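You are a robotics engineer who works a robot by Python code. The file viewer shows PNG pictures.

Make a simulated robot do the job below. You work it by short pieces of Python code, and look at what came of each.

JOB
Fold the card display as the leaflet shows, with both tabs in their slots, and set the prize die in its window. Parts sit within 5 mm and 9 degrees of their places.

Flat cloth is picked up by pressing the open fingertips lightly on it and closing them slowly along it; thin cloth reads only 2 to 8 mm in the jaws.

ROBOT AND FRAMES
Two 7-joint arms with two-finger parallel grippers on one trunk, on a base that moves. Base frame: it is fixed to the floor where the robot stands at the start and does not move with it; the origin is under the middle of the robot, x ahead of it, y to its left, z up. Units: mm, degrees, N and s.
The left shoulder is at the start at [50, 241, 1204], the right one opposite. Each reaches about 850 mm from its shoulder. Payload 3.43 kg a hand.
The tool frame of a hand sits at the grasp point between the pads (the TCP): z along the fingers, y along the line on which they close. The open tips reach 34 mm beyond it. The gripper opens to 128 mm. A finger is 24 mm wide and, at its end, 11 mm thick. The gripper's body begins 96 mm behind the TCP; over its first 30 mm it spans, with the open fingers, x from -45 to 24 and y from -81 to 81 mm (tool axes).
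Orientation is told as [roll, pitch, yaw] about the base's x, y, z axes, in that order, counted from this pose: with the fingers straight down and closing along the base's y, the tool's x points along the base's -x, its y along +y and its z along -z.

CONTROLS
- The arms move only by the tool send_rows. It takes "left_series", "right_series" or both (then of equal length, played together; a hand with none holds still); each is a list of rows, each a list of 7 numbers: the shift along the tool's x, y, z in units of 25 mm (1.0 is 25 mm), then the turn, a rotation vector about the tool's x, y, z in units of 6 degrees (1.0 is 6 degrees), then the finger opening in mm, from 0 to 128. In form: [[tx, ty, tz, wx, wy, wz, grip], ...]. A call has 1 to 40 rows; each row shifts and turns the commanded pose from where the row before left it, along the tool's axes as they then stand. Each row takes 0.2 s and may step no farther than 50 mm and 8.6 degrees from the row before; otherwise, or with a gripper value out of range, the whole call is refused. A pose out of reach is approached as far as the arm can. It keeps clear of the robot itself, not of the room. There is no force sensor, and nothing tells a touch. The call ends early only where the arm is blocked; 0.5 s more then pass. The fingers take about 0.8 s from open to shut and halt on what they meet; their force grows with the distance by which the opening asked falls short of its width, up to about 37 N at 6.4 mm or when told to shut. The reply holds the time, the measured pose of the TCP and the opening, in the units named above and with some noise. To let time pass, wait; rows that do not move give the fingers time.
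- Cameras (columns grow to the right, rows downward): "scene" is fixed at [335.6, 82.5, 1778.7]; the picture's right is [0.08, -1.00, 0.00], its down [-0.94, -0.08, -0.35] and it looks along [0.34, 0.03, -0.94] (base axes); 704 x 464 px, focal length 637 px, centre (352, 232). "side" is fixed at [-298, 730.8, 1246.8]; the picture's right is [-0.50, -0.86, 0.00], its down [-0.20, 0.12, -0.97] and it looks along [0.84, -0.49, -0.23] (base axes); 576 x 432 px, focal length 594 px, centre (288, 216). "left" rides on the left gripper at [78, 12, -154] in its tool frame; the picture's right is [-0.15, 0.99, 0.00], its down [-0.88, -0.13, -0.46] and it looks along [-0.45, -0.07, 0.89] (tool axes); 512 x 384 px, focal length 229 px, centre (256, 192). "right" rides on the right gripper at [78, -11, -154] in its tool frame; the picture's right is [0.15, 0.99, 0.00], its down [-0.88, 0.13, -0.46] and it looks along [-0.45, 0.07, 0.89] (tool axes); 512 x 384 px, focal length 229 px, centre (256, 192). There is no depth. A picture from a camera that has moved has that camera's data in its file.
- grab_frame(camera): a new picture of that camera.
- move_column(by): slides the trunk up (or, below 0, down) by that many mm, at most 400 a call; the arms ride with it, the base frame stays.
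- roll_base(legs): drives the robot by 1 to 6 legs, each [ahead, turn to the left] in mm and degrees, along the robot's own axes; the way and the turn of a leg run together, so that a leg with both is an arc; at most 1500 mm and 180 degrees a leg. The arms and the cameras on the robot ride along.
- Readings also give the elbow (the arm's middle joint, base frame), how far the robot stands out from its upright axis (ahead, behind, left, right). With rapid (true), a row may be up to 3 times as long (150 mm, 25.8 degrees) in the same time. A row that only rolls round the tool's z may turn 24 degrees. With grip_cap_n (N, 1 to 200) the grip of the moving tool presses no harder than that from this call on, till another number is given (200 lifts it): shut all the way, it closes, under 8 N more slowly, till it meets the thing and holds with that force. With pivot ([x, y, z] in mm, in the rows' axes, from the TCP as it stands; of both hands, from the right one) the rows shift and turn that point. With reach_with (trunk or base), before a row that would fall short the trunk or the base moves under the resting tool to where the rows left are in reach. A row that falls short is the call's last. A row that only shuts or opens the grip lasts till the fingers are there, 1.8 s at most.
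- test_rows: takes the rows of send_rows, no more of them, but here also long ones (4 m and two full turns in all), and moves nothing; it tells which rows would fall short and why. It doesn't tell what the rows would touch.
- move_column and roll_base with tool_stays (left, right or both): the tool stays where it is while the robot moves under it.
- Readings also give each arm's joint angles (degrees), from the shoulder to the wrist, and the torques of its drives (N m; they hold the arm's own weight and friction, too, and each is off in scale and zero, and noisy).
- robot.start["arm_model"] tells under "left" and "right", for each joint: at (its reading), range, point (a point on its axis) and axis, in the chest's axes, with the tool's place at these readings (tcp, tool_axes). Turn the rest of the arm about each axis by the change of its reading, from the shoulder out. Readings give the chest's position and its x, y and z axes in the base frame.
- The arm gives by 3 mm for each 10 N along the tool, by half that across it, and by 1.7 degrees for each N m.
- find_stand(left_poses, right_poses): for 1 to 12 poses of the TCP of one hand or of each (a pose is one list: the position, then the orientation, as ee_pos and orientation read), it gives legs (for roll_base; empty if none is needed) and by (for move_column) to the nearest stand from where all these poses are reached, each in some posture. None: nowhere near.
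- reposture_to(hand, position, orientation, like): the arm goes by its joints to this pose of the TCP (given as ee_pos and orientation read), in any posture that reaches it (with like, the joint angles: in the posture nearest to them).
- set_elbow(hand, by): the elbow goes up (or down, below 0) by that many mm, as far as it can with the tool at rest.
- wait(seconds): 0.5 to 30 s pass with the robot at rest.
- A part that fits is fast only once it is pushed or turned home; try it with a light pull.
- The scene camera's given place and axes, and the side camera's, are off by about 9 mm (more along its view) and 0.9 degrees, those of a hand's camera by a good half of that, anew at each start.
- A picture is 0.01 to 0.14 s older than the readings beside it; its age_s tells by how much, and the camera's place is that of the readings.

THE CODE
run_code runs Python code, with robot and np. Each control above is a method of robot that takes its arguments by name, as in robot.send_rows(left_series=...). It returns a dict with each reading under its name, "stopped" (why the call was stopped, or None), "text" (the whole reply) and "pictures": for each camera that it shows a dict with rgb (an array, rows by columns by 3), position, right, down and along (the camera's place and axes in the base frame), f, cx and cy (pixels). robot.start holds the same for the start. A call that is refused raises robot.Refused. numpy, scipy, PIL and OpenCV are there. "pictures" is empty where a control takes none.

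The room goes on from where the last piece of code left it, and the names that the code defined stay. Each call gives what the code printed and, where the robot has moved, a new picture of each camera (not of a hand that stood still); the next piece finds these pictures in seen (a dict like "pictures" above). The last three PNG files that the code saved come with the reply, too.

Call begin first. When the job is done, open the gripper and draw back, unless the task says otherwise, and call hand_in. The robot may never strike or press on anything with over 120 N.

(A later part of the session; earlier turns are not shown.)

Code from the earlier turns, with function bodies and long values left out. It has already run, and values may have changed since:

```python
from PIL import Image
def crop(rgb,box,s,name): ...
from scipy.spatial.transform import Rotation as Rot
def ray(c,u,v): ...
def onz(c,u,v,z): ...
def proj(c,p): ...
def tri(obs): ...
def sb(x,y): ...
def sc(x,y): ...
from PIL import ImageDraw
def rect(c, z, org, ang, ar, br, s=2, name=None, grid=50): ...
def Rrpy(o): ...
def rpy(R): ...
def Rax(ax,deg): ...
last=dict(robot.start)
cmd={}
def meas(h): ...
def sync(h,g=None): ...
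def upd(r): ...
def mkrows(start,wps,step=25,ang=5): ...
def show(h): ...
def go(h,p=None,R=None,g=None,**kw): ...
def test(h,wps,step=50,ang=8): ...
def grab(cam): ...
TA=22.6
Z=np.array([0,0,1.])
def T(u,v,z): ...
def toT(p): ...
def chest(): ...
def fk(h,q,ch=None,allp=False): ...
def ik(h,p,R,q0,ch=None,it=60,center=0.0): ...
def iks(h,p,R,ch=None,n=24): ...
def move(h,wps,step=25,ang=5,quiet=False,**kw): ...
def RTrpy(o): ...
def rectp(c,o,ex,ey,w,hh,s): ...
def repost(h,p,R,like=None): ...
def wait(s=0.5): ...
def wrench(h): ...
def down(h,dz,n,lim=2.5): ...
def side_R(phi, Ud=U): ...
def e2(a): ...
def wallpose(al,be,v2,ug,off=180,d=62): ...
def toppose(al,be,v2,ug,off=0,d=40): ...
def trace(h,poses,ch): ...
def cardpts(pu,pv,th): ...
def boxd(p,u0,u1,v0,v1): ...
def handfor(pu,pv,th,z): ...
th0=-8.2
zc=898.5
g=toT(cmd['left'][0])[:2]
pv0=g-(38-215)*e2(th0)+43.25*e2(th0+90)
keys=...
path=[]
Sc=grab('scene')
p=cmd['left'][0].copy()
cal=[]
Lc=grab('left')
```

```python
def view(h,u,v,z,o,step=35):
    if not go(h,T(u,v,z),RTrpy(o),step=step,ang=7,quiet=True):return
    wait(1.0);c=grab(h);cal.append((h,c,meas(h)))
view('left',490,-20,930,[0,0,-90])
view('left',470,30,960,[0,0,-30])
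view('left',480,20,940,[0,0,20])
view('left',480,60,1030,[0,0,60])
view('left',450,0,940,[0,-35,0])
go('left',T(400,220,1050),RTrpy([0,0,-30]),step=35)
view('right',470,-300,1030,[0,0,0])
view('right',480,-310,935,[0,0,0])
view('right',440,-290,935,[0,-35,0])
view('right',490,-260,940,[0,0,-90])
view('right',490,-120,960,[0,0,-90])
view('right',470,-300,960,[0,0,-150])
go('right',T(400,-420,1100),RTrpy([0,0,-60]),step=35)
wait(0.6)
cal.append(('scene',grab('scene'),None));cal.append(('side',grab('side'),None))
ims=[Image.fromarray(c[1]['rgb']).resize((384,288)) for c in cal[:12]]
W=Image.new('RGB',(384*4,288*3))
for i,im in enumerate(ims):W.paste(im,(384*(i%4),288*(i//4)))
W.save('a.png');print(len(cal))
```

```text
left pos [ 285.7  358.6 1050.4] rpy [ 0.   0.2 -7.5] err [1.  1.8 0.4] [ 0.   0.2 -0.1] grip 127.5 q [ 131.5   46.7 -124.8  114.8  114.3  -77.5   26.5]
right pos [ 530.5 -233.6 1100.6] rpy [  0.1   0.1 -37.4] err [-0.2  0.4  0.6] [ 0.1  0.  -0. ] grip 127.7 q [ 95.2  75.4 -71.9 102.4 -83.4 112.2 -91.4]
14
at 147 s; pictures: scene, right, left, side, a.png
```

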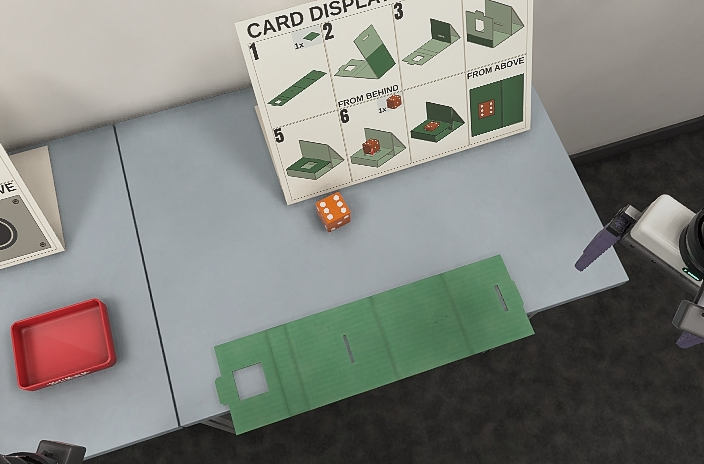

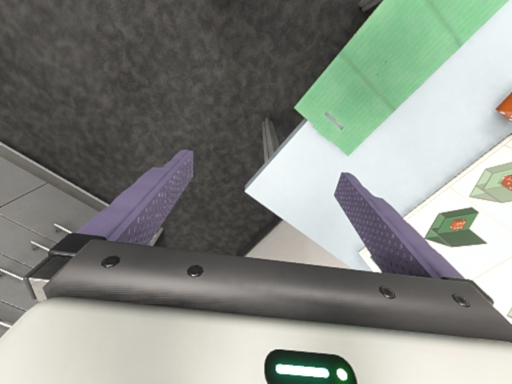

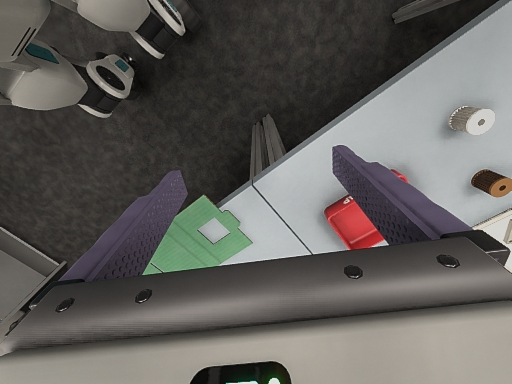

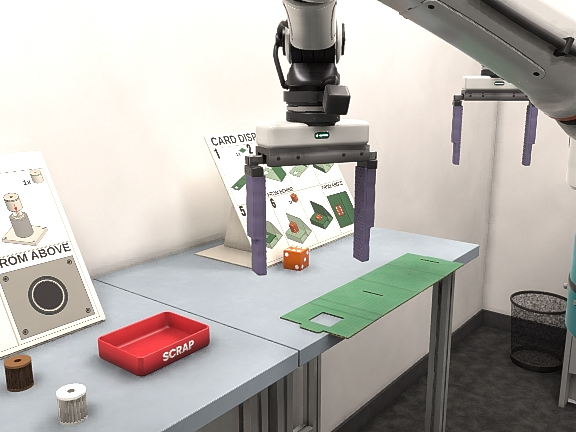

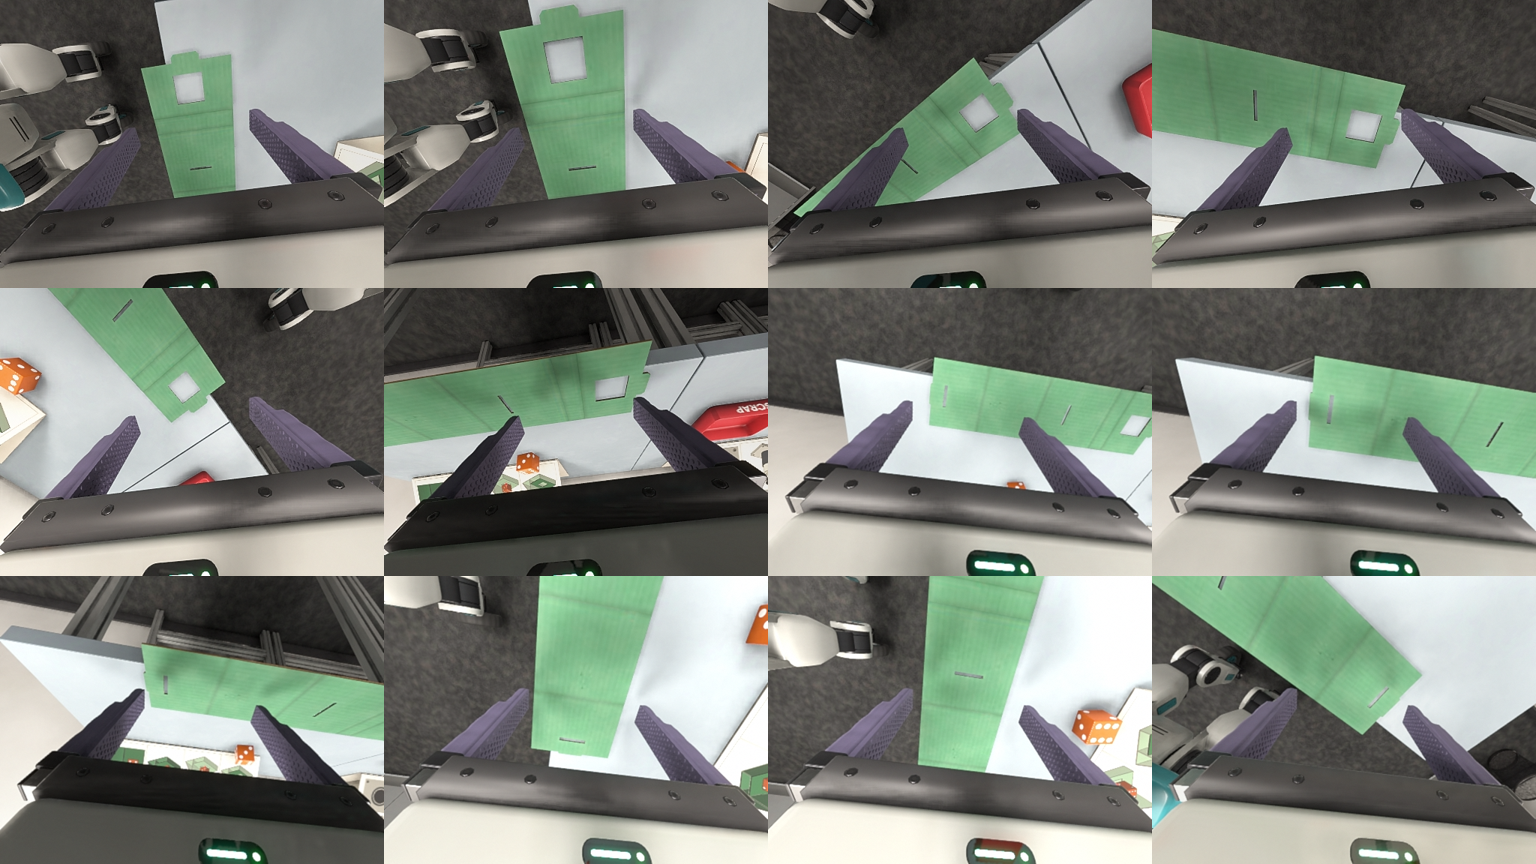

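```python
from scipy.optimize import least_squares
from scipy.ndimage import map_coordinates
CORR={k:np.zeros(6) for k in('left','right','scene','side')}
def fix(name,c,x=None):
    x=CORR[name] if x is None else x
    M=np.column_stack([c['right'],c['down'],c['along']]).astype(float)
    uu,_,vt=np.linalg.svd(M);M=uu@vt
    M2=M@Rot.from_rotvec(np.radians(x[:3])).as_matrix()
    d=dict(c);d['position']=np.array(c['position'])+M@x[3:];d['right'],d['down'],d['along']=M2.T
    return d
def green(rgb):
    f=rgb.astype(float);return f[...,1]-(f[...,0]+f[...,2])/2
def findedge(rgb,gi,uv,n,rng=4):
    # n points outward (from green to not green)
    t=np.arange(-rng-2,rng+2.01,0.25)
    xy=uv[None]+t[:,None]*n[None]-0.5
    H,Wd=gi.shape
    if xy.min()<1 or xy[:,0].max()>Wd-2 or xy[:,1].max()>H-2:return None
    g=map_coordinates(gi,[xy[:,1],xy[:,0]],order=1)
    a=g[:6].mean();b=g[-6:].mean()
    if a<18 or b>a*0.35 or b<-9:return None
    m=(a+b)/2;i=np.where((g[:-1]>=m)&(g[1:]<m))[0]
    if len(i)!=1:return None
    i=i[0];return t[i]+0.25*(g[i]-m)/(g[i]-g[i+1])
# card params: u0,v0 (front edge centre), theta, z, halfwidth, length, win0, win1, winhalf, tab
cx0=np.array([490.5,91.5,0,863.3,65,453.5,17,60,21.5,11])
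def edges(x):
    u0,v0,th,z,hw,Ln,w0,w1,wh,tb=x
    a=T(*e2(th-90),0);b=T(*e2(th),0);o=T(u0,v0,z)
    E=[]
    for s in np.linspace(0.02,0.98,40):
        E+=[(s*Ln,hw,0,1),(s*Ln,-hw,0,-1)]
    for bb in list(np.linspace(27,59,6))+list(-np.linspace(27,59,6)):
        E+=[(0,bb,-1,0),(Ln,bb,1,0)]
    for t in np.linspace(-14,14,6):
        E+=[(w0,t,1,0),(w1,t,-1,0),(38.5+t,wh,0,-1),(38.5+t,-wh,0,1),(-tb,t*0.8,-1,0)]
    E=np.array(E)
    return o+E[:,:1]*a+E[:,1:2]*b,E[:,2:3]*a+E[:,3:4]*b
names=['left','right','scene','side']
X=np.r_[cx0,np.zeros(24)]
for it,rng in enumerate([8,5,3,2.5]):
    obs=[]
    pts,nr=edges(X[:10])
    for nm,c,_ in cal:
        k=names.index(nm);cf=fix(nm,c,X[10+6*k:16+6*k]);gi=green(c['rgb'])
        uv=proj(cf,pts);tg=proj(cf,pts+np.cross(nr,Z))-uv;nn=proj(cf,pts+nr)-uv
        n=np.stack([tg[:,1],-tg[:,0]],1);n/=np.linalg.norm(n,axis=1)[:,None];n*=np.sign((n*nn).sum(1))[:,None]
        dep=(pts-cf['position'])@cf['along']
        o=[(i,findedge(c['rgb'],gi,uv[i],n[i],rng)) for i in range(len(pts)) if dep[i]>50]
        o=[(i,t) for i,t in o if t is not None]
        idx=np.array([i for i,t in o],int);tt=np.array([t for i,t in o])
        obs.append((nm,c,idx,uv[idx]+tt[:,None]*n[idx],n[idx]))
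    def res(X,sep=False):
        pts,_=edges(X[:10]);r=[]
        for j,(nm,c,idx,m,n) in enumerate(obs):
            k=names.index(nm);cf=fix(nm,c,X[10+6*k:16+6*k])
            r.append(((proj(cf,pts[idx])-m)*n).sum(1))
        if sep:return r
        pr=np.r_[np.tile([.5]*3+[4]*3,2),np.tile([.9]*3+[9]*3,2)]
        return np.r_[np.concatenate(r)/0.7,X[10:]/pr*2,(X[3]-863.3)/0.3]
    sol=least_squares(res,X,loss='soft_l1');X=sol.x
    print(it,[(len(r),round(float(np.sqrt((r**2).mean())),2)) for r in res(X,True)])
np.set_printoptions(precision=2)
print(X[:10]);print(X[10:].reshape(4,6))
```

```text
0 [(88, 0.43), (84, 0.32), (86, 1.67), (89, 0.28), (81, 0.37), (100, 0.56), (104, 0.65), (62, 0.53), (67, 0.52), (50, 0.54), (40, 0.8), (43, 0.36), (133, 0.12), (108, 0.21)]
1 [(88, 0.43), (83, 0.22), (101, 0.88), (91, 0.26), (79, 0.33), (100, 0.57), (106, 0.25), (61, 0.54), (72, 0.69), (54, 0.75), (54, 0.82), (55, 0.37), (134, 0.12), (118, 0.17)]
2 [(88, 0.41), (84, 0.21), (103, 0.46), (91, 0.26), (79, 0.32), (102, 0.58), (107, 0.24), (61, 0.55), (72, 0.61), (54, 0.75), (54, 0.82), (55, 0.36), (134, 0.12), (126, 0.16)]
3 [(88, 0.4), (84, 0.2), (105, 0.43), (92, 0.26), (79, 0.33), (101, 0.57), (108, 0.24), (61, 0.54), (72, 0.58), (54, 0.74), (54, 0.81), (56, 0.36), (134, 0.12), (127, 0.15)]
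[490.46  88.15  -0.8  865.41  65.11 453.88  16.5   59.51  21.58  11.06]
[[  0.15  -0.22   0.66  -0.39   3.83   3.58]
 [  0.09  -0.53   0.02  -7.66   0.55  -2.3 ]
 [  0.03   0.4    1.07  -0.24   1.01 -21.79]
 [  0.41  -0.05   0.19   0.15   4.26  -9.17]]
at 147 s; pictures: none, as the robot has not moved
```

```python
def tipimg(j,x,name):
    nm,c,(p,R)=cal[j];cf=fix(nm,c,x)
    box=(150,125,380,215);s=6
    im=Image.fromarray(c['rgb']).crop(box).resize(((box[2]-box[0])*s,(box[3]-box[1])*s),Image.BICUBIC);d=ImageDraw.Draw(im)
    for y in(-64,64):
        for xx in(-12,12):
            q=[(proj(cf,p+R@np.array([xx,y,z]))-box[:2])*s for z in(34,0)]
            d.line([tuple(q[0]),tuple(q[1])],fill=(255,255,0))
        q=[(proj(cf,p+R@np.array([xx,y,34]))-box[:2])*s for xx in(-12,12)]
        d.line([tuple(q[0]),tuple(q[1])],fill=(255,255,0))
    return im
for j,k,nm in((1,0,'a.png'),(9,1,'b.png')):
    W=Image.new('RGB',(1380,1080));W.paste(tipimg(j,np.zeros(6),nm),(0,0));W.paste(tipimg(j,X[10+6*k:16+6*k],nm),(0,540));W.save(nm)
for nm,c,m in cal[:12]:
    p,R=m;print(nm,R.T@(c['position']-p),R.T@c['along']*100)
```

```text
left [  78.49   10.84 -154.91] [-45.25  -6.37  88.95]
left [  78.86   10.97 -154.86] [-45.12  -6.58  89.  ]
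left [  78.24   12.66 -156.37] [-45.07  -6.92  89.  ]
left [  77.55   12.37 -154.58] [-44.99  -6.69  89.06]
left [  76.54   12.02 -151.89] [-45.03  -6.83  89.04]
left [  77.88   13.89 -155.14] [-45.15  -6.87  88.96]
right [  78.31  -11.98 -153.91] [-45.24   6.65  88.93]
right [  77.71  -11.58 -154.51] [-45.32   6.58  88.9 ]
right [  76.63  -12.35 -153.59] [-45.34   6.93  88.86]
right [  77.31  -12.46 -155.71] [-45.02   6.51  89.06]
right [  76.95  -11.36 -156.  ] [-45.1    6.69  89.  ]
right [  75.97  -11.08 -155.51] [-45.18   6.75  88.96]
at 147 s; pictures: a.png, b.png
```

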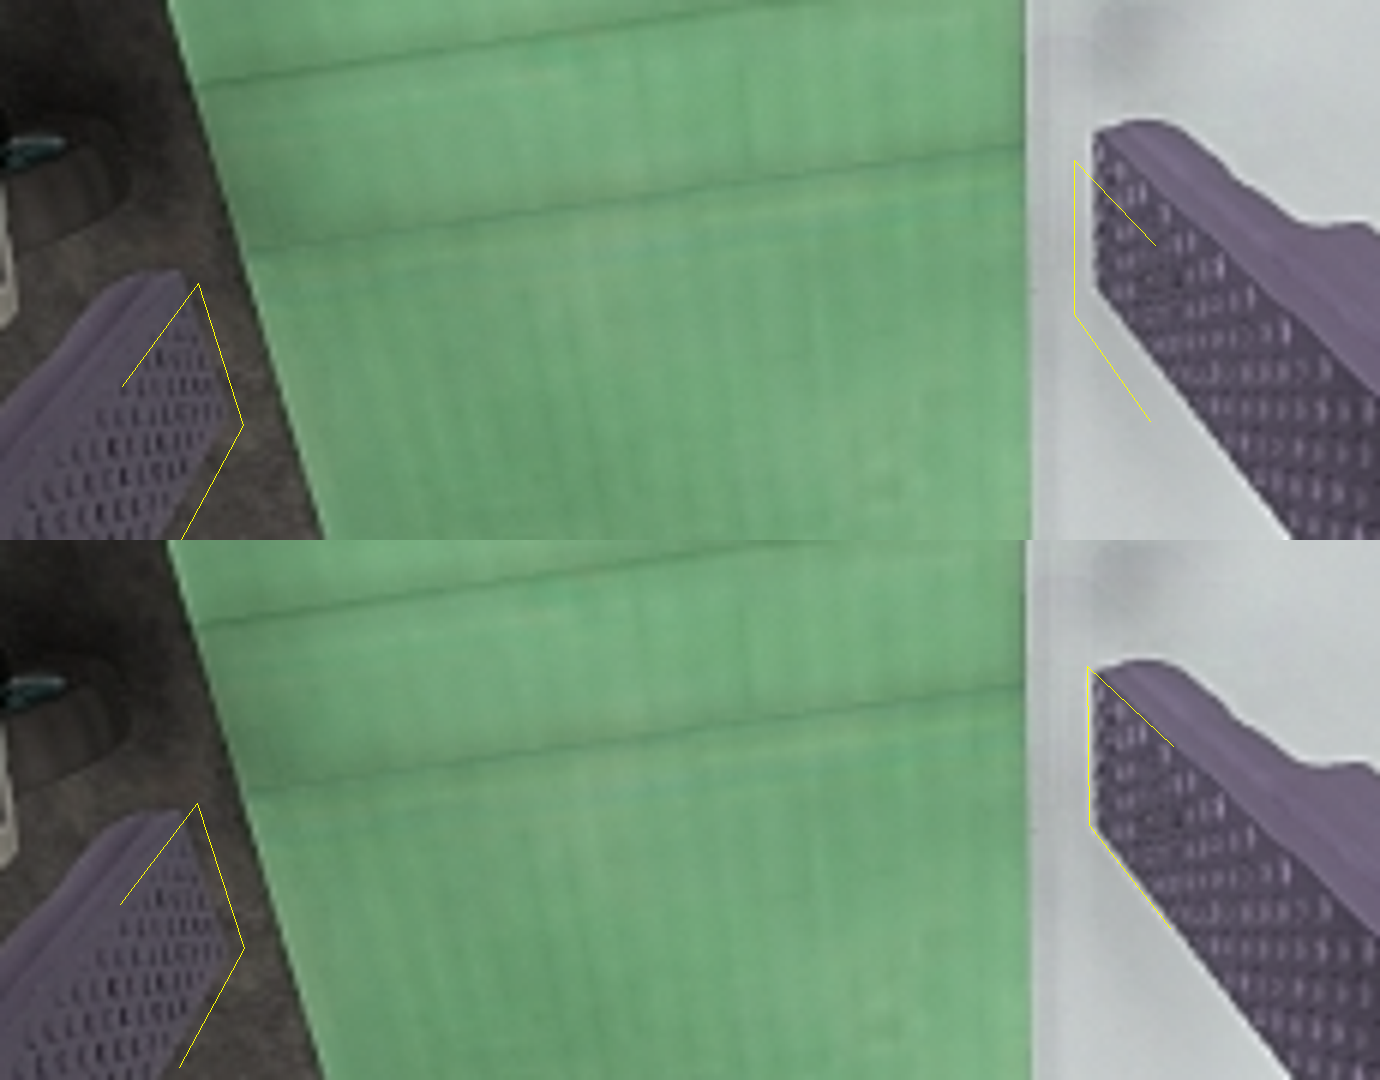

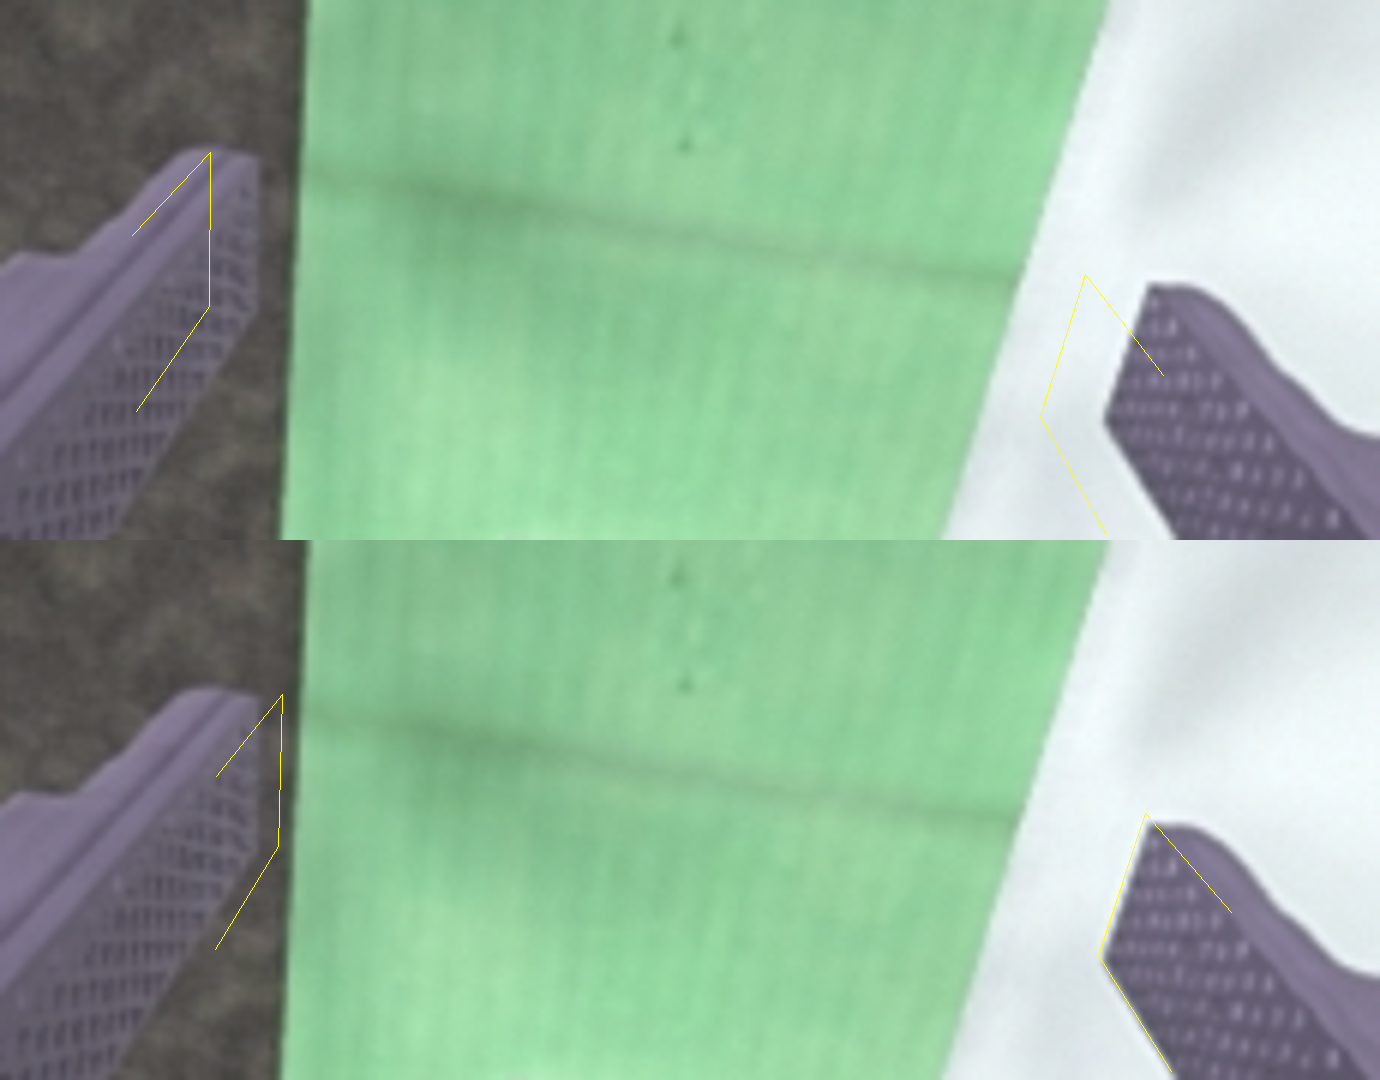

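```python
tips={'left':[((150+180/6,125+272/6),(12,-1)),((150+223/6,125+415/6),(-12,-1)),((150+1094/6,125+133/6),(12,1)),((150+1096/6,125+290/6),(-12,1))],
      'right':[((150+259/6,125+159/6),(12,-1)),((150+255/6,125+312/6),(-12,-1)),((150+1148/6,125+285/6),(12,1)),((150+1105/6,125+421/6),(-12,1))]}
nom={}
for nm in('left','right'):
    L_=[(R.T@(c['position']-p),R.T@c['right'],R.T@c['down'],R.T@c['along']) for n2,c,m in cal if n2==nm for p,R in[m]]
    m=np.mean(L_,0);nom[nm]=dict(position=m[0],right=m[1],down=m[2],along=m[3],f=229.3,cx=256.,cy=192.)
nv=12
def res2(Y,sep=False):
    X=Y[:34];pv=Y[34:34+6*nv].reshape(nv,6);gap=Y[-1]
    pts,_=edges(X[:10]);r=[]
    for j,(nm,c,idx,m,n) in enumerate(obs):
        k=names.index(nm);cf=fix(nm,c,X[10+6*k:16+6*k]+(pv[j] if j<nv else 0))
        r.append(((proj(cf,pts[idx])-m)*n).sum(1))
    tr=[]
    for k,nm in enumerate(('left','right')):
        cf=fix(nm,nom[nm],X[10+6*k:16+6*k])
        for uv,(xx,sg) in tips[nm]: tr+=list(proj(cf,[xx,sg*(64+gap),34])-uv)
    if sep:return r,np.array(tr)
    pr=np.r_[np.tile([.5]*3+[4]*3,2),np.tile([.9]*3+[9]*3,2)]
    return np.r_[np.concatenate(r)/0.6,np.array(tr)/0.7,X[10:]/pr,(pv/([.12]*3+[.6]*3)).ravel(),(X[3]-863.2)/1.0,gap/2]
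sol=least_squares(res2,np.r_[X,np.zeros(6*nv+1)]);Y=sol.x
r,tr=res2(Y,True);print([round(float(np.sqrt((x**2).mean())),2) for x in r],tr,Y[-1])
print(Y[:10]);print(Y[10:34].reshape(4,6));print(Y[34:-1].reshape(nv,6))
for k,nm in enumerate(names):CORR[nm]=Y[10+6*k:16+6*k].copy()
cx=Y[:10].copy()
ims=[]
for j,(r0,r1) in((1,(-20,220)),(10,(110,350)),(9,(230,470))):
    nm,c,_=cal[j];cf=fix(nm,c,CORR[nm]+Y[34+6*j:40+6*j])
    ims.append(rect(cf,cx[3],T(cx[0],cx[1],0),TA-90+cx[2],(r0,r1),(-70,70),4,grid=10))
W=Image.new('RGB',(560*3,960))
for i,im in enumerate(ims):W.paste(im,(560*i,0))
W.save('a.png')
```

```text
[0.13, 0.13, 0.42, 0.13, 0.15, 0.2, 0.18, 0.17, 0.47, 0.16, 0.1, 0.21, 0.11, 0.15] [-0.34 -0.31  0.6   0.14  0.06 -0.38 -0.12  0.11 -0.19 -0.44  0.02 -0.25  0.38 -0.55 -0.53  0.51] 1.1876376683534735
[490.43  88.28  -0.7  863.55  65.06 453.4   16.45  59.41  21.56  11.02]
[[ -0.15  -0.16   0.6   -0.53   1.23   5.03]
 [ -0.14  -0.63  -0.08  -6.64  -1.69  -0.31]
 [  0.24   0.48   0.97  -2.5    5.16 -19.3 ]
 [  0.45  -0.16   0.21   1.9    6.93  -8.05]]
[[ 0.06  0.01 -0.01 -0.06 -0.38  0.25]
 [-0.03  0.01  0.04  0.01  0.09  0.21]
 [-0.02  0.03  0.05 -0.02  0.11  0.59]
 [-0.09 -0.04  0.02  0.19  0.43 -0.16]
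 [ 0.01  0.01 -0.03  0.25  0.16 -0.7 ]
 [ 0.01 -0.06 -0.03 -0.52  0.01 -0.05]
 [-0.04  0.06  0.   -0.04  0.2  -0.3 ]
 [-0.13 -0.04  0.05  0.32  0.77  0.38]
 [-0.   -0.03 -0.03  0.09 -0.34 -0.44]
 [-0.01  0.11  0.04  0.38  0.25 -0.15]
 [ 0.04 -0.05 -0.11 -0.48 -0.23  0.28]
 [ 0.05 -0.04  0.02 -0.18 -0.05  0.36]]
at 147 s; pictures: a.png
```

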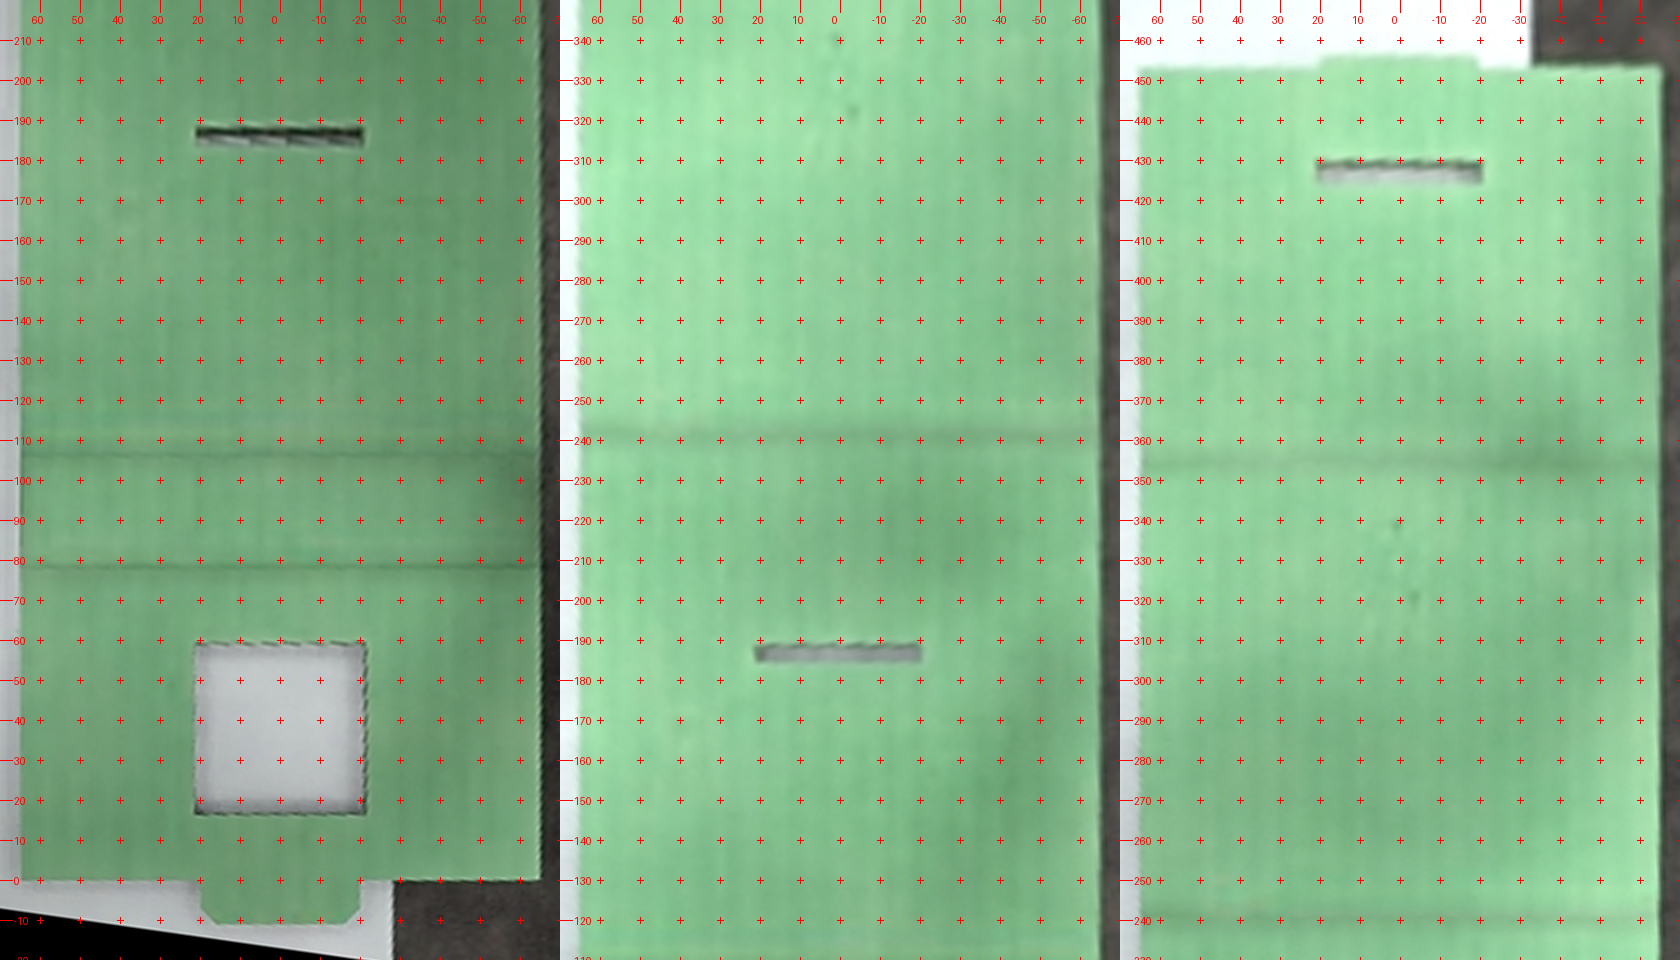

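```python
go('left',T(350,430,1120),RTrpy([0,0,-165]),step=35,ang=8)
go('right',T(350,-450,1100),RTrpy([0,0,-175]),step=35,ang=8)
wait(0.5)
a=rect(fix('left',grab('left')),0,(0,0),TA,(-900,500),(-900,900),0.45,grid=200)
b=rect(fix('right',grab('right')),0,(0,0),TA,(-900,500),(-900,900),0.45,grid=200)
W=Image.new('RGB',(a.width*2,a.height));W.paste(a,(0,0));W.paste(b,(a.width,0));W.save('a.png')
```

```text
left pos [ 157.7  532.  1119.2] rpy [   0.2   -0.1 -142.4] err [-0.18  0.52 -0.8 ] [-0.22 -0.04  0.  ] grip 127.5 q [ 137.8   82.2 -113.1  109.1  104.5 -110.8 -136.7]
right pos [ 497.7 -281.1 1100.6] rpy [   0.2    0.1 -152.6] err [ 1.64 -0.16  0.6 ] [-0.13 -0.18 -0.2 ] grip 127.7 q [ 95.9  85.5 -70.8 108.6 -81.4 113.5  20.4]
at 154 s; pictures: scene, right, left, side, a.png
```

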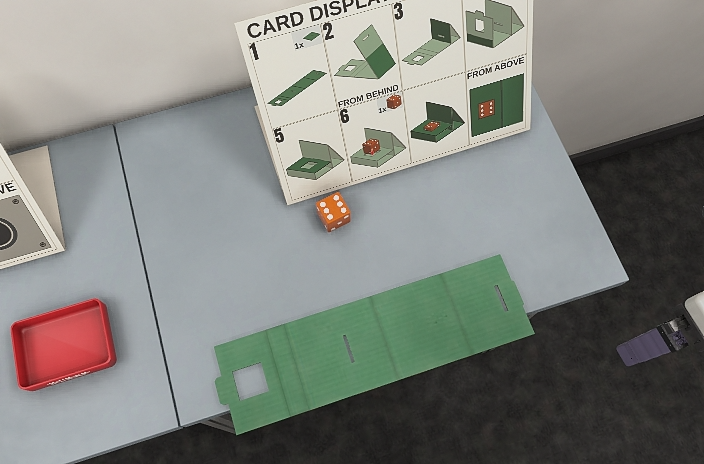

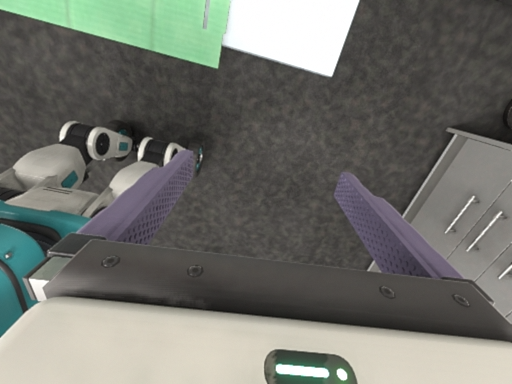

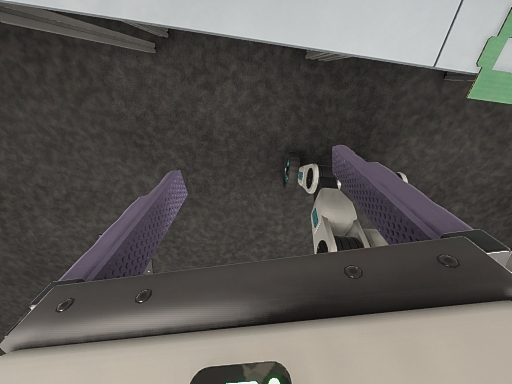

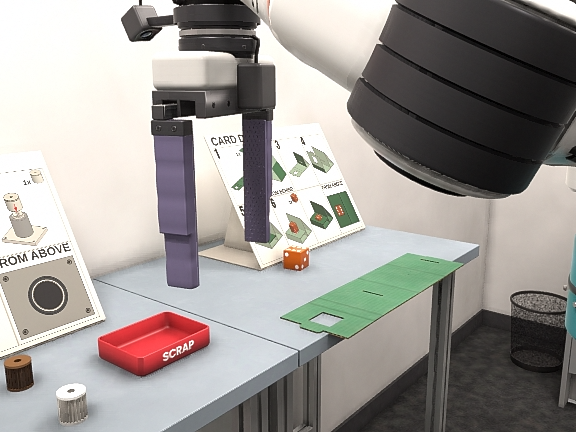

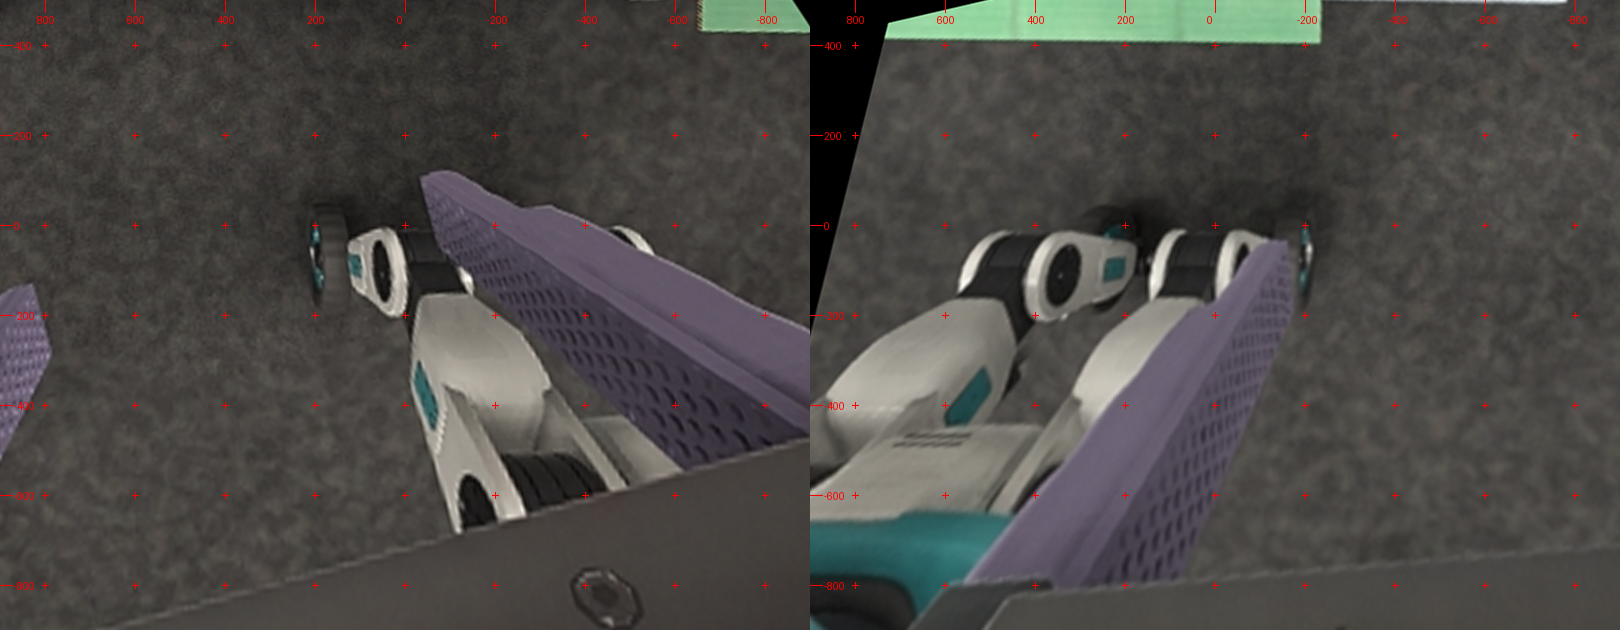

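```python
go('left',T(420,300,1120),RTrpy([0,0,-10]),step=35,ang=8)
go('right',T(420,-380,1120),RTrpy([0,-20,-20]),step=35,ang=8)
r=upd(robot.roll_base(legs=[[-100,0]]));print(r['robot x, y, heading'],r['stopped'])
r=upd(robot.move_column(by=-70));print(r['chest position'])
sync('left');sync('right');show('left');show('right')
LB,LW,LS,LBASE,LR,LT=113.8,98.8,54.1,134.3,28.0,78.5
CF={}
def setcard(u,v,th,z=862.0):
    CF['O']=T(u,v,z);CF['X']=T(*e2(th-90),0);CF['U']=T(*e2(th),0);CF['par']=(u,v,th,z)
o2=np.array(cx[:2])+240.8*e2(cx[2]-90);setcard(o2[0],o2[1],cx[2]);print(CF['par'])
def cP(x,b,z): return CF['O']+x*CF['X']+b*CF['U']+z*Z
def toC(p): d=np.array(p)-CF['O'];return np.stack([d@CF['X'],d@CF['U'],d@Z],-1)
def wallpose(al,be,off,d=62,b=-71,dx=0,dz=0):
    q=LB*e2(al)+d*e2(be)
    return cP(q[0]+dx,b,q[1]+dz),side_R(be+off,CF['U'])
def holdpose(x,b,tilt,h=0):
    t=np.radians(tilt);z=-Z*np.cos(t)+CF['X']*np.sin(t);xx=-CF['X']*np.cos(t)-Z*np.sin(t)
    R=np.column_stack([xx,np.cross(z,xx),z])
    return cP(x,b,1.5+h)-34*z-12*np.sign(tilt)*xx,R
for tl in (30,45):
    print('hold',tl)
    for o in iks('left',*holdpose(-114,14,tl),n=12):print(o)
for off in (0,180):
    print('ph1',off)
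    for r in trace('right',[wallpose(a,a,off) for a in range(0,141,14)],None)[:4]:print(r)
print('ph2')
for r in trace('right',[wallpose(110,b,180) for b in range(110,286,14)],None)[:4]:print(r)
```

```text
left pos [ 271.8  437.7 1119. ] rpy [ 0.1 -0.2 13.1] err [-0.66 -0.67 -1.  ] [ 0.14 -0.17  0.5 ] grip 127.5 q [ 139.6   54.4 -125.6  104.8  117.2  -90.5   32. ]
right pos [ 534.6 -189.7 1120.7] rpy [ -0.2 -19.8   2.8] err [ 0.82 -0.28  0.7 ] [-0.2   0.19  0.13] grip 127.7 q [  98.1   76.6  -71.3  119.3  -93.2  103.2 -119.7]
[-90.9, -37.1, 22.8] None
[-92.5, -39.3, 1138.2]
left pos [ 179.1  398.9 1048. ] rpy [ 0.   0.2 13. ] err [0. 0. 0.] [0. 0. 0.] grip 127.5 q [ 138.1   55.  -124.5  105.1  116.4  -90.5   32.1]
right pos [ 442.1 -227.5 1052. ] rpy [ -0.1 -20.    2.7] err [0. 0. 0.] [0. 0. 0.] grip 127.7 q [  98.2   76.8  -71.7  119.5  -93.4  102.7 -119.3]
(np.float64(487.4858330809232), np.float64(-152.5050285578642), np.float64(-0.699575396036356), 862.0)
hold 30
(array([ 85.85,   6.48, -88.64,  45.34, -68.74,  70.06, 122.99]), 29.47859825355411, array([ 139.1 ,  336.53, 1116.39]))
(array([ 78.05,   4.93, -68.45,  45.41,  91.48, -78.07, -55.3 ]), 27.92907186569519, array([ 137.91,  328.46, 1081.27]))
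hold 45
(array([ 80.65,  14.35, -86.16,  49.78, -56.96,  62.83, 112.55]), 37.34881177937825, array([ 115.21,  372.46, 1090.12]))
(array([ 68.89,  10.49, -56.68,  49.85,  94.69, -74.66, -63.08]), 33.49495097211574, array([ 112.53,  352.43, 1037.76]))
ph1 0
(6.1, np.float64(0.0), array([-17.98,  15.24,   5.77, 113.64,  -0.91,  -6.59, -72.85]), array([  53.64,   17.44,  -88.77,  114.61,  -36.24,  -96.1 , -145.19]))
(6.1, np.float64(0.0), array([-18.33,  19.75,   2.77, 113.64, -33.25,  -8.03, -37.34]), array([  53.77,   17.44,  -88.89,  114.61,  -36.15,  -96.18, -145.08]))
(6.1, np.float64(0.0), array([-18.43,  22.72,   0.77, 113.64, -46.18, -10.  , -22.33]), array([  53.82,   17.44,  -88.94,  114.61,  -36.12,  -96.21, -145.04]))
(6.1, np.float64(0.0), array([-15.65,  42.32, -14.46, 113.65, -66.94, -27.77,  12.64]), array([  53.9 ,   17.44,  -89.02,  114.61,  -36.06,  -96.25, -144.98]))
ph1 180
(6.1, np.float64(0.0), array([-17.09,   8.95,   9.94, 113.65,  41.01,  -9.04,  60.78]), array([ 19.67,   6.88, -56.99, 114.61, -55.83, -69.89,   9.96]))
(6.1, np.float64(0.0), array([ -9.33,  53.44, -27.39, 113.67, 113.37,  39.08,  21.38]), array([  40.1 ,   15.69,  -76.05,  114.62,  135.18,   87.35, -155.42]))
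(6.1, np.float64(0.0), array([-15.53,   1.86,  14.79, 113.65,  59.14, -14.9 ,  37.52]), array([ 19.59,   6.83, -56.91, 114.61, -55.87, -69.8 ,   9.9 ]))
(0.0, np.float64(482.4), array([ -16.67,    6.75,   11.44,  113.67, -131.03,   10.71, -128.76]), array([ 112.02,  -13.56, -142.37,  114.63, -154.77,  103.53,  -76.76]))
ph2
(14.8, np.float64(0.0), array([ 16.52,  12.27, -44.21, 129.16, -43.5 , -67.76,  26.3 ]), array([  17.72,   30.83,  -59.43,  118.06,  -55.03,  -65.95, -107.49]))
(1.4, np.float64(0.0), array([ -6.03, -21.59, -24.39, 129.17, 141.89,  39.21, 167.14]), array([  2.53,  19.39, -41.52, 118.07, 120.66,  50.46,  60.82]))
at 166 s; pictures: scene, right, left, side
```

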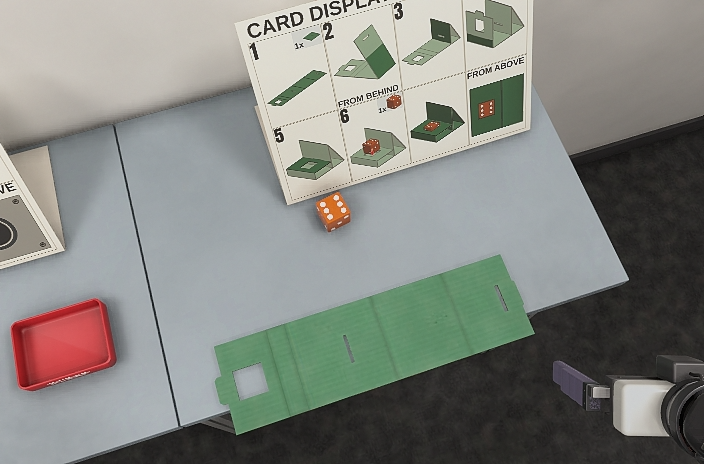

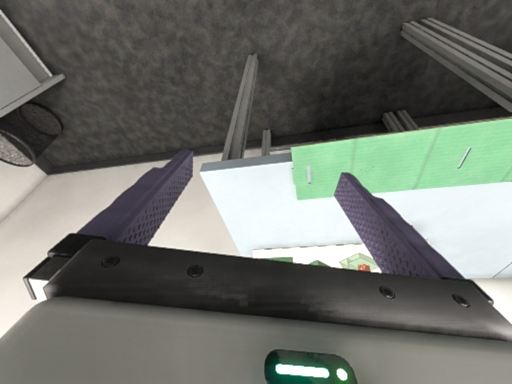

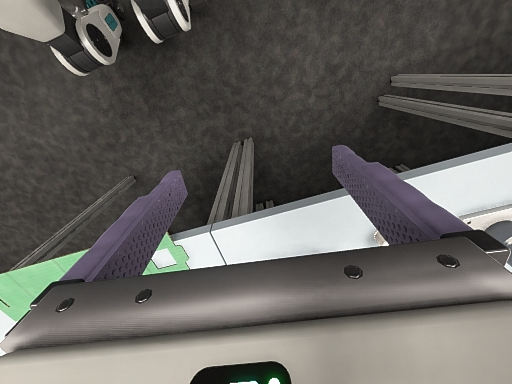

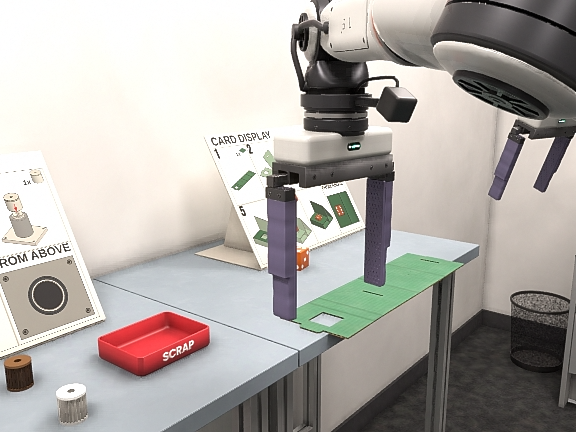

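```python
r=upd(robot.move_column(by=62));print(r['chest position'])
sync('left');sync('right')
def jpath(h,q1):
    q0=np.array(last[h+'_joint angles']);out=[]
    for t in np.linspace(0,1,9):
        p,R=fk(h,q0+(q1-q0)*t);out.append(toT(p+34*R[:,2]))
    return np.array(out)
pt=T(320,-400,1040);Rt=side_R(0,CF['U'])
q,e,m=ik('right',pt,Rt,[10,50,-40,120,-60,-60,0]);print(q,e,m)
print(jpath('right',q))
```

```text
[-91.6, -39.9, 1197.7]
[-20.16 113.46 -41.16 137.7  -60.83 -76.98  58.71] 3.827935789917617e-07 6.299385954558005
[[ 332.33 -384.9  1081.55]
 [ 351.2  -321.15 1027.89]
 [ 360.63 -270.84 1001.89]
 [ 369.18 -243.45  996.55]
 [ 378.83 -242.25 1002.33]
 [ 386.51 -264.78 1011.6 ]
 [ 387.2  -304.43 1020.66]
 [ 376.89 -352.55 1029.47]
 [ 354.   -400.42 1040.  ]]
at 167 s; pictures: scene, right, left, side
```

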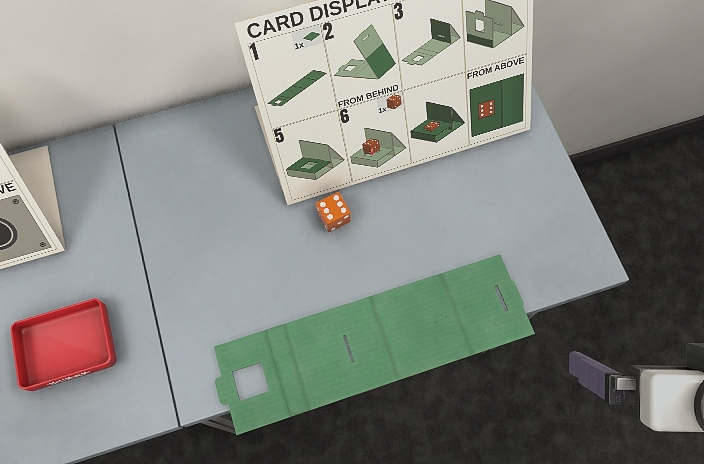

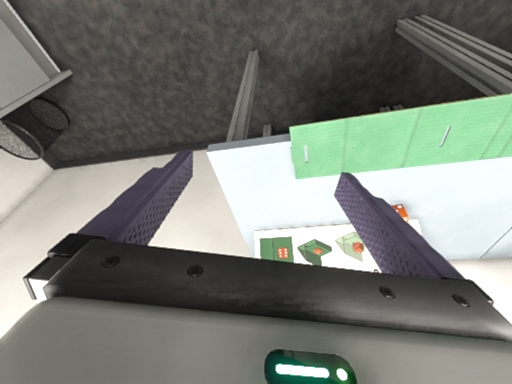

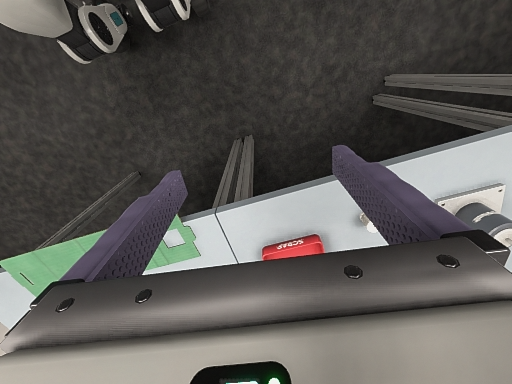

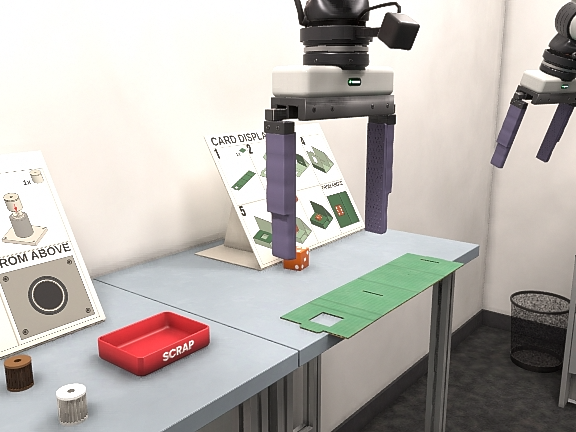

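```python
go('right',g=24,quiet=True)
pt=T(350,-330,990)
q,e,m=ik('right',pt,Rt,[-5,55,-35,125,-60,-55,25]);print(q,e,m)
print(jpath('right',q))
repost('right',pt,Rt,q)
print(last['text'])
```

```text
[-17.13  76.84 -30.44 133.61 -59.65 -58.37  26.14] 7.139164871698894e-06 10.386770043395103
[[ 332.13 -384.41 1082.1 ]
 [ 355.34 -295.75 1035.53]
 [ 362.33 -213.91 1013.86]
 [ 365.73 -153.13 1015.21]
 [ 374.63 -123.81 1029.5 ]
 [ 390.44 -130.85 1042.59]
 [ 405.95 -173.   1042.2 ]
 [ 408.22 -243.3  1023.17]
 [ 384.   -330.42  990.  ]]
right pos [ 449.  -169.5  989.6] rpy [-90.1  -0.1 112. ] err [-0.94  0.66 -0.4 ] [ 0.13 -0.06  0.1 ] grip 24.3 q [-16.9  76.7 -31.3 132.8 -60.8 -58.4  27.2]
clock: 172.9
left_ee_pos: [179.5, 399.7, 1110.8]
left_orientation: [0.0, 0.2, 13.1]
left_grip_width: 127.5
left_joint angles: [138.0, 55.0, -124.7, 105.1, 116.3, -90.3, 32.1]
left_joint torques: [10.88, -5.19, 5.11, -3.32, -0.1, 0.13, 0.05]
left_elbow: [-107.9, 481.7, 1337.4]
right_ee_pos: [449.0, -169.5, 989.6]
right_orientation: [-90.1, -0.1, 112.0]
right_grip_width: 24.3
right_joint angles: [-16.9, 76.7, -31.3, 132.8, -60.8, -58.4, 27.2]
right_joint torques: [5.91, 9.97, 4.54, 2.01, -1.09, -0.46, -0.14]
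right_elbow: [158.9, -519.0, 1118.3]
trunk travel left (down, up): [-369.0, 32.0]
robot x, y, heading: [-91.4, -37.3, 22.8]
stands out: [482.0, 280.0, 558.0, 610.0]
chest position: [-91.7, -38.7, 1201.0]
chest axes: [[0.9213, 0.389, 0.0], [-0.389, 0.9213, 0.0], [0.0, 0.0, 1.0]]
at 173 s; pictures: scene, right, side
```

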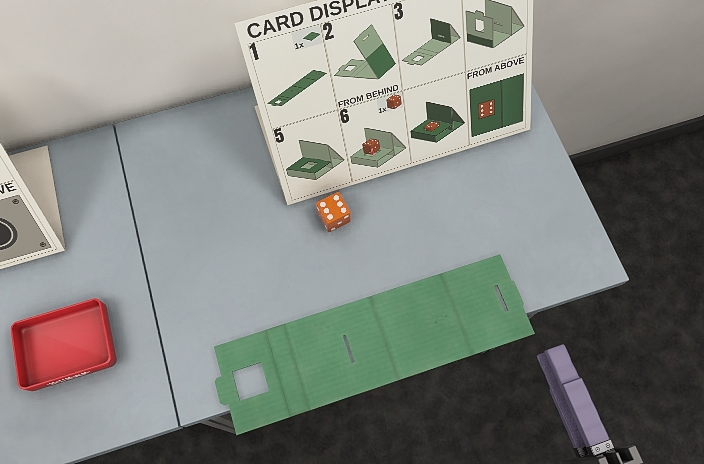

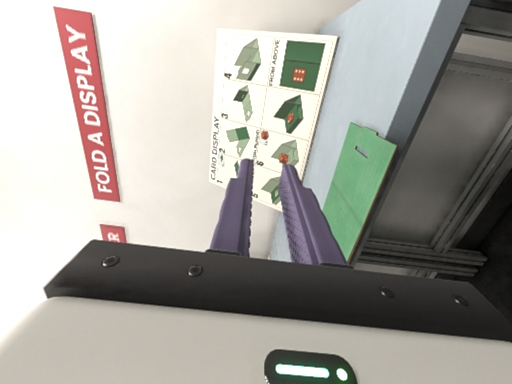

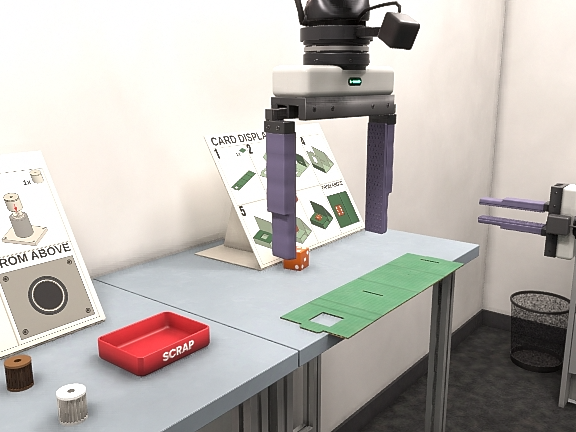

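```python
go('left',T(440,130,1030),RTrpy([0,0,-60]),56,step=30,ang=7)
go('left',*holdpose(-114,14,45,40),step=25,ang=6)
go('left',*holdpose(-114,14,45,6),step=12);wait(0.5);show('left')
go('right',*wallpose(0,0,0,b=-115),step=20);wait(0.5);show('right')
test('right',[wallpose(a,a,0)+(0,) for a in range(0,141,7)])
```

```text
left pos [ 355.1  287.6 1030.7] rpy [  0.   -0.1 -37.5] err [-1.15 -1.51  0.7 ] [-0.06 -0.08 -0.1 ] grip 56.4 q [ 112.8   21.1 -114.7   75.2  114.9  -80.7  -12.9]
left pos [474.1 170.8 938.2] rpy [  0.3 -45.3 -68.7] err [ 0.78 -1.17  2.17] [-0.2  -0.31 -0.39] grip 56.4 q [ 79.9  13.5 -89.6  48.1 126.4 -60.6 -70.7]
left pos [472.5 170.8 902.4] rpy [  0.3 -45.3 -68.6] err [-0.82 -1.17  0.37] [-0.2  -0.31 -0.29] grip 56.4 q [ 76.   11.9 -88.6  44.5 125.3 -59.7 -74.3]
left pos [472.5 171.  902.5] rpy [  0.3 -45.  -68.5] err [-0.82 -0.97  0.47] [ 0.08 -0.2  -0.19] grip 56.4 q [ 76.   12.  -88.7  44.6 125.3 -59.7 -74.2]
right pos [ 467.8 -156.6  860.8] rpy [-90.3  -0.1 111.9] err [ 0.27  2.86 -1.2 ] [ 0.2  -0.24 -0.  ] grip 24.3 q [-10.2  54.7 -39.6 106.8 -82.3 -49.1  37.4]
right pos [ 467.6 -156.7  861.1] rpy [-90.2   0.  112.1] err [ 0.07  2.76 -0.9 ] [ 0.07 -0.19  0.2 ] grip 24.3 q [-10.3  54.8 -39.6 107.  -81.9 -49.   37.2]
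21 every row is in reach
at 182 s; pictures: scene, right, left, side
```

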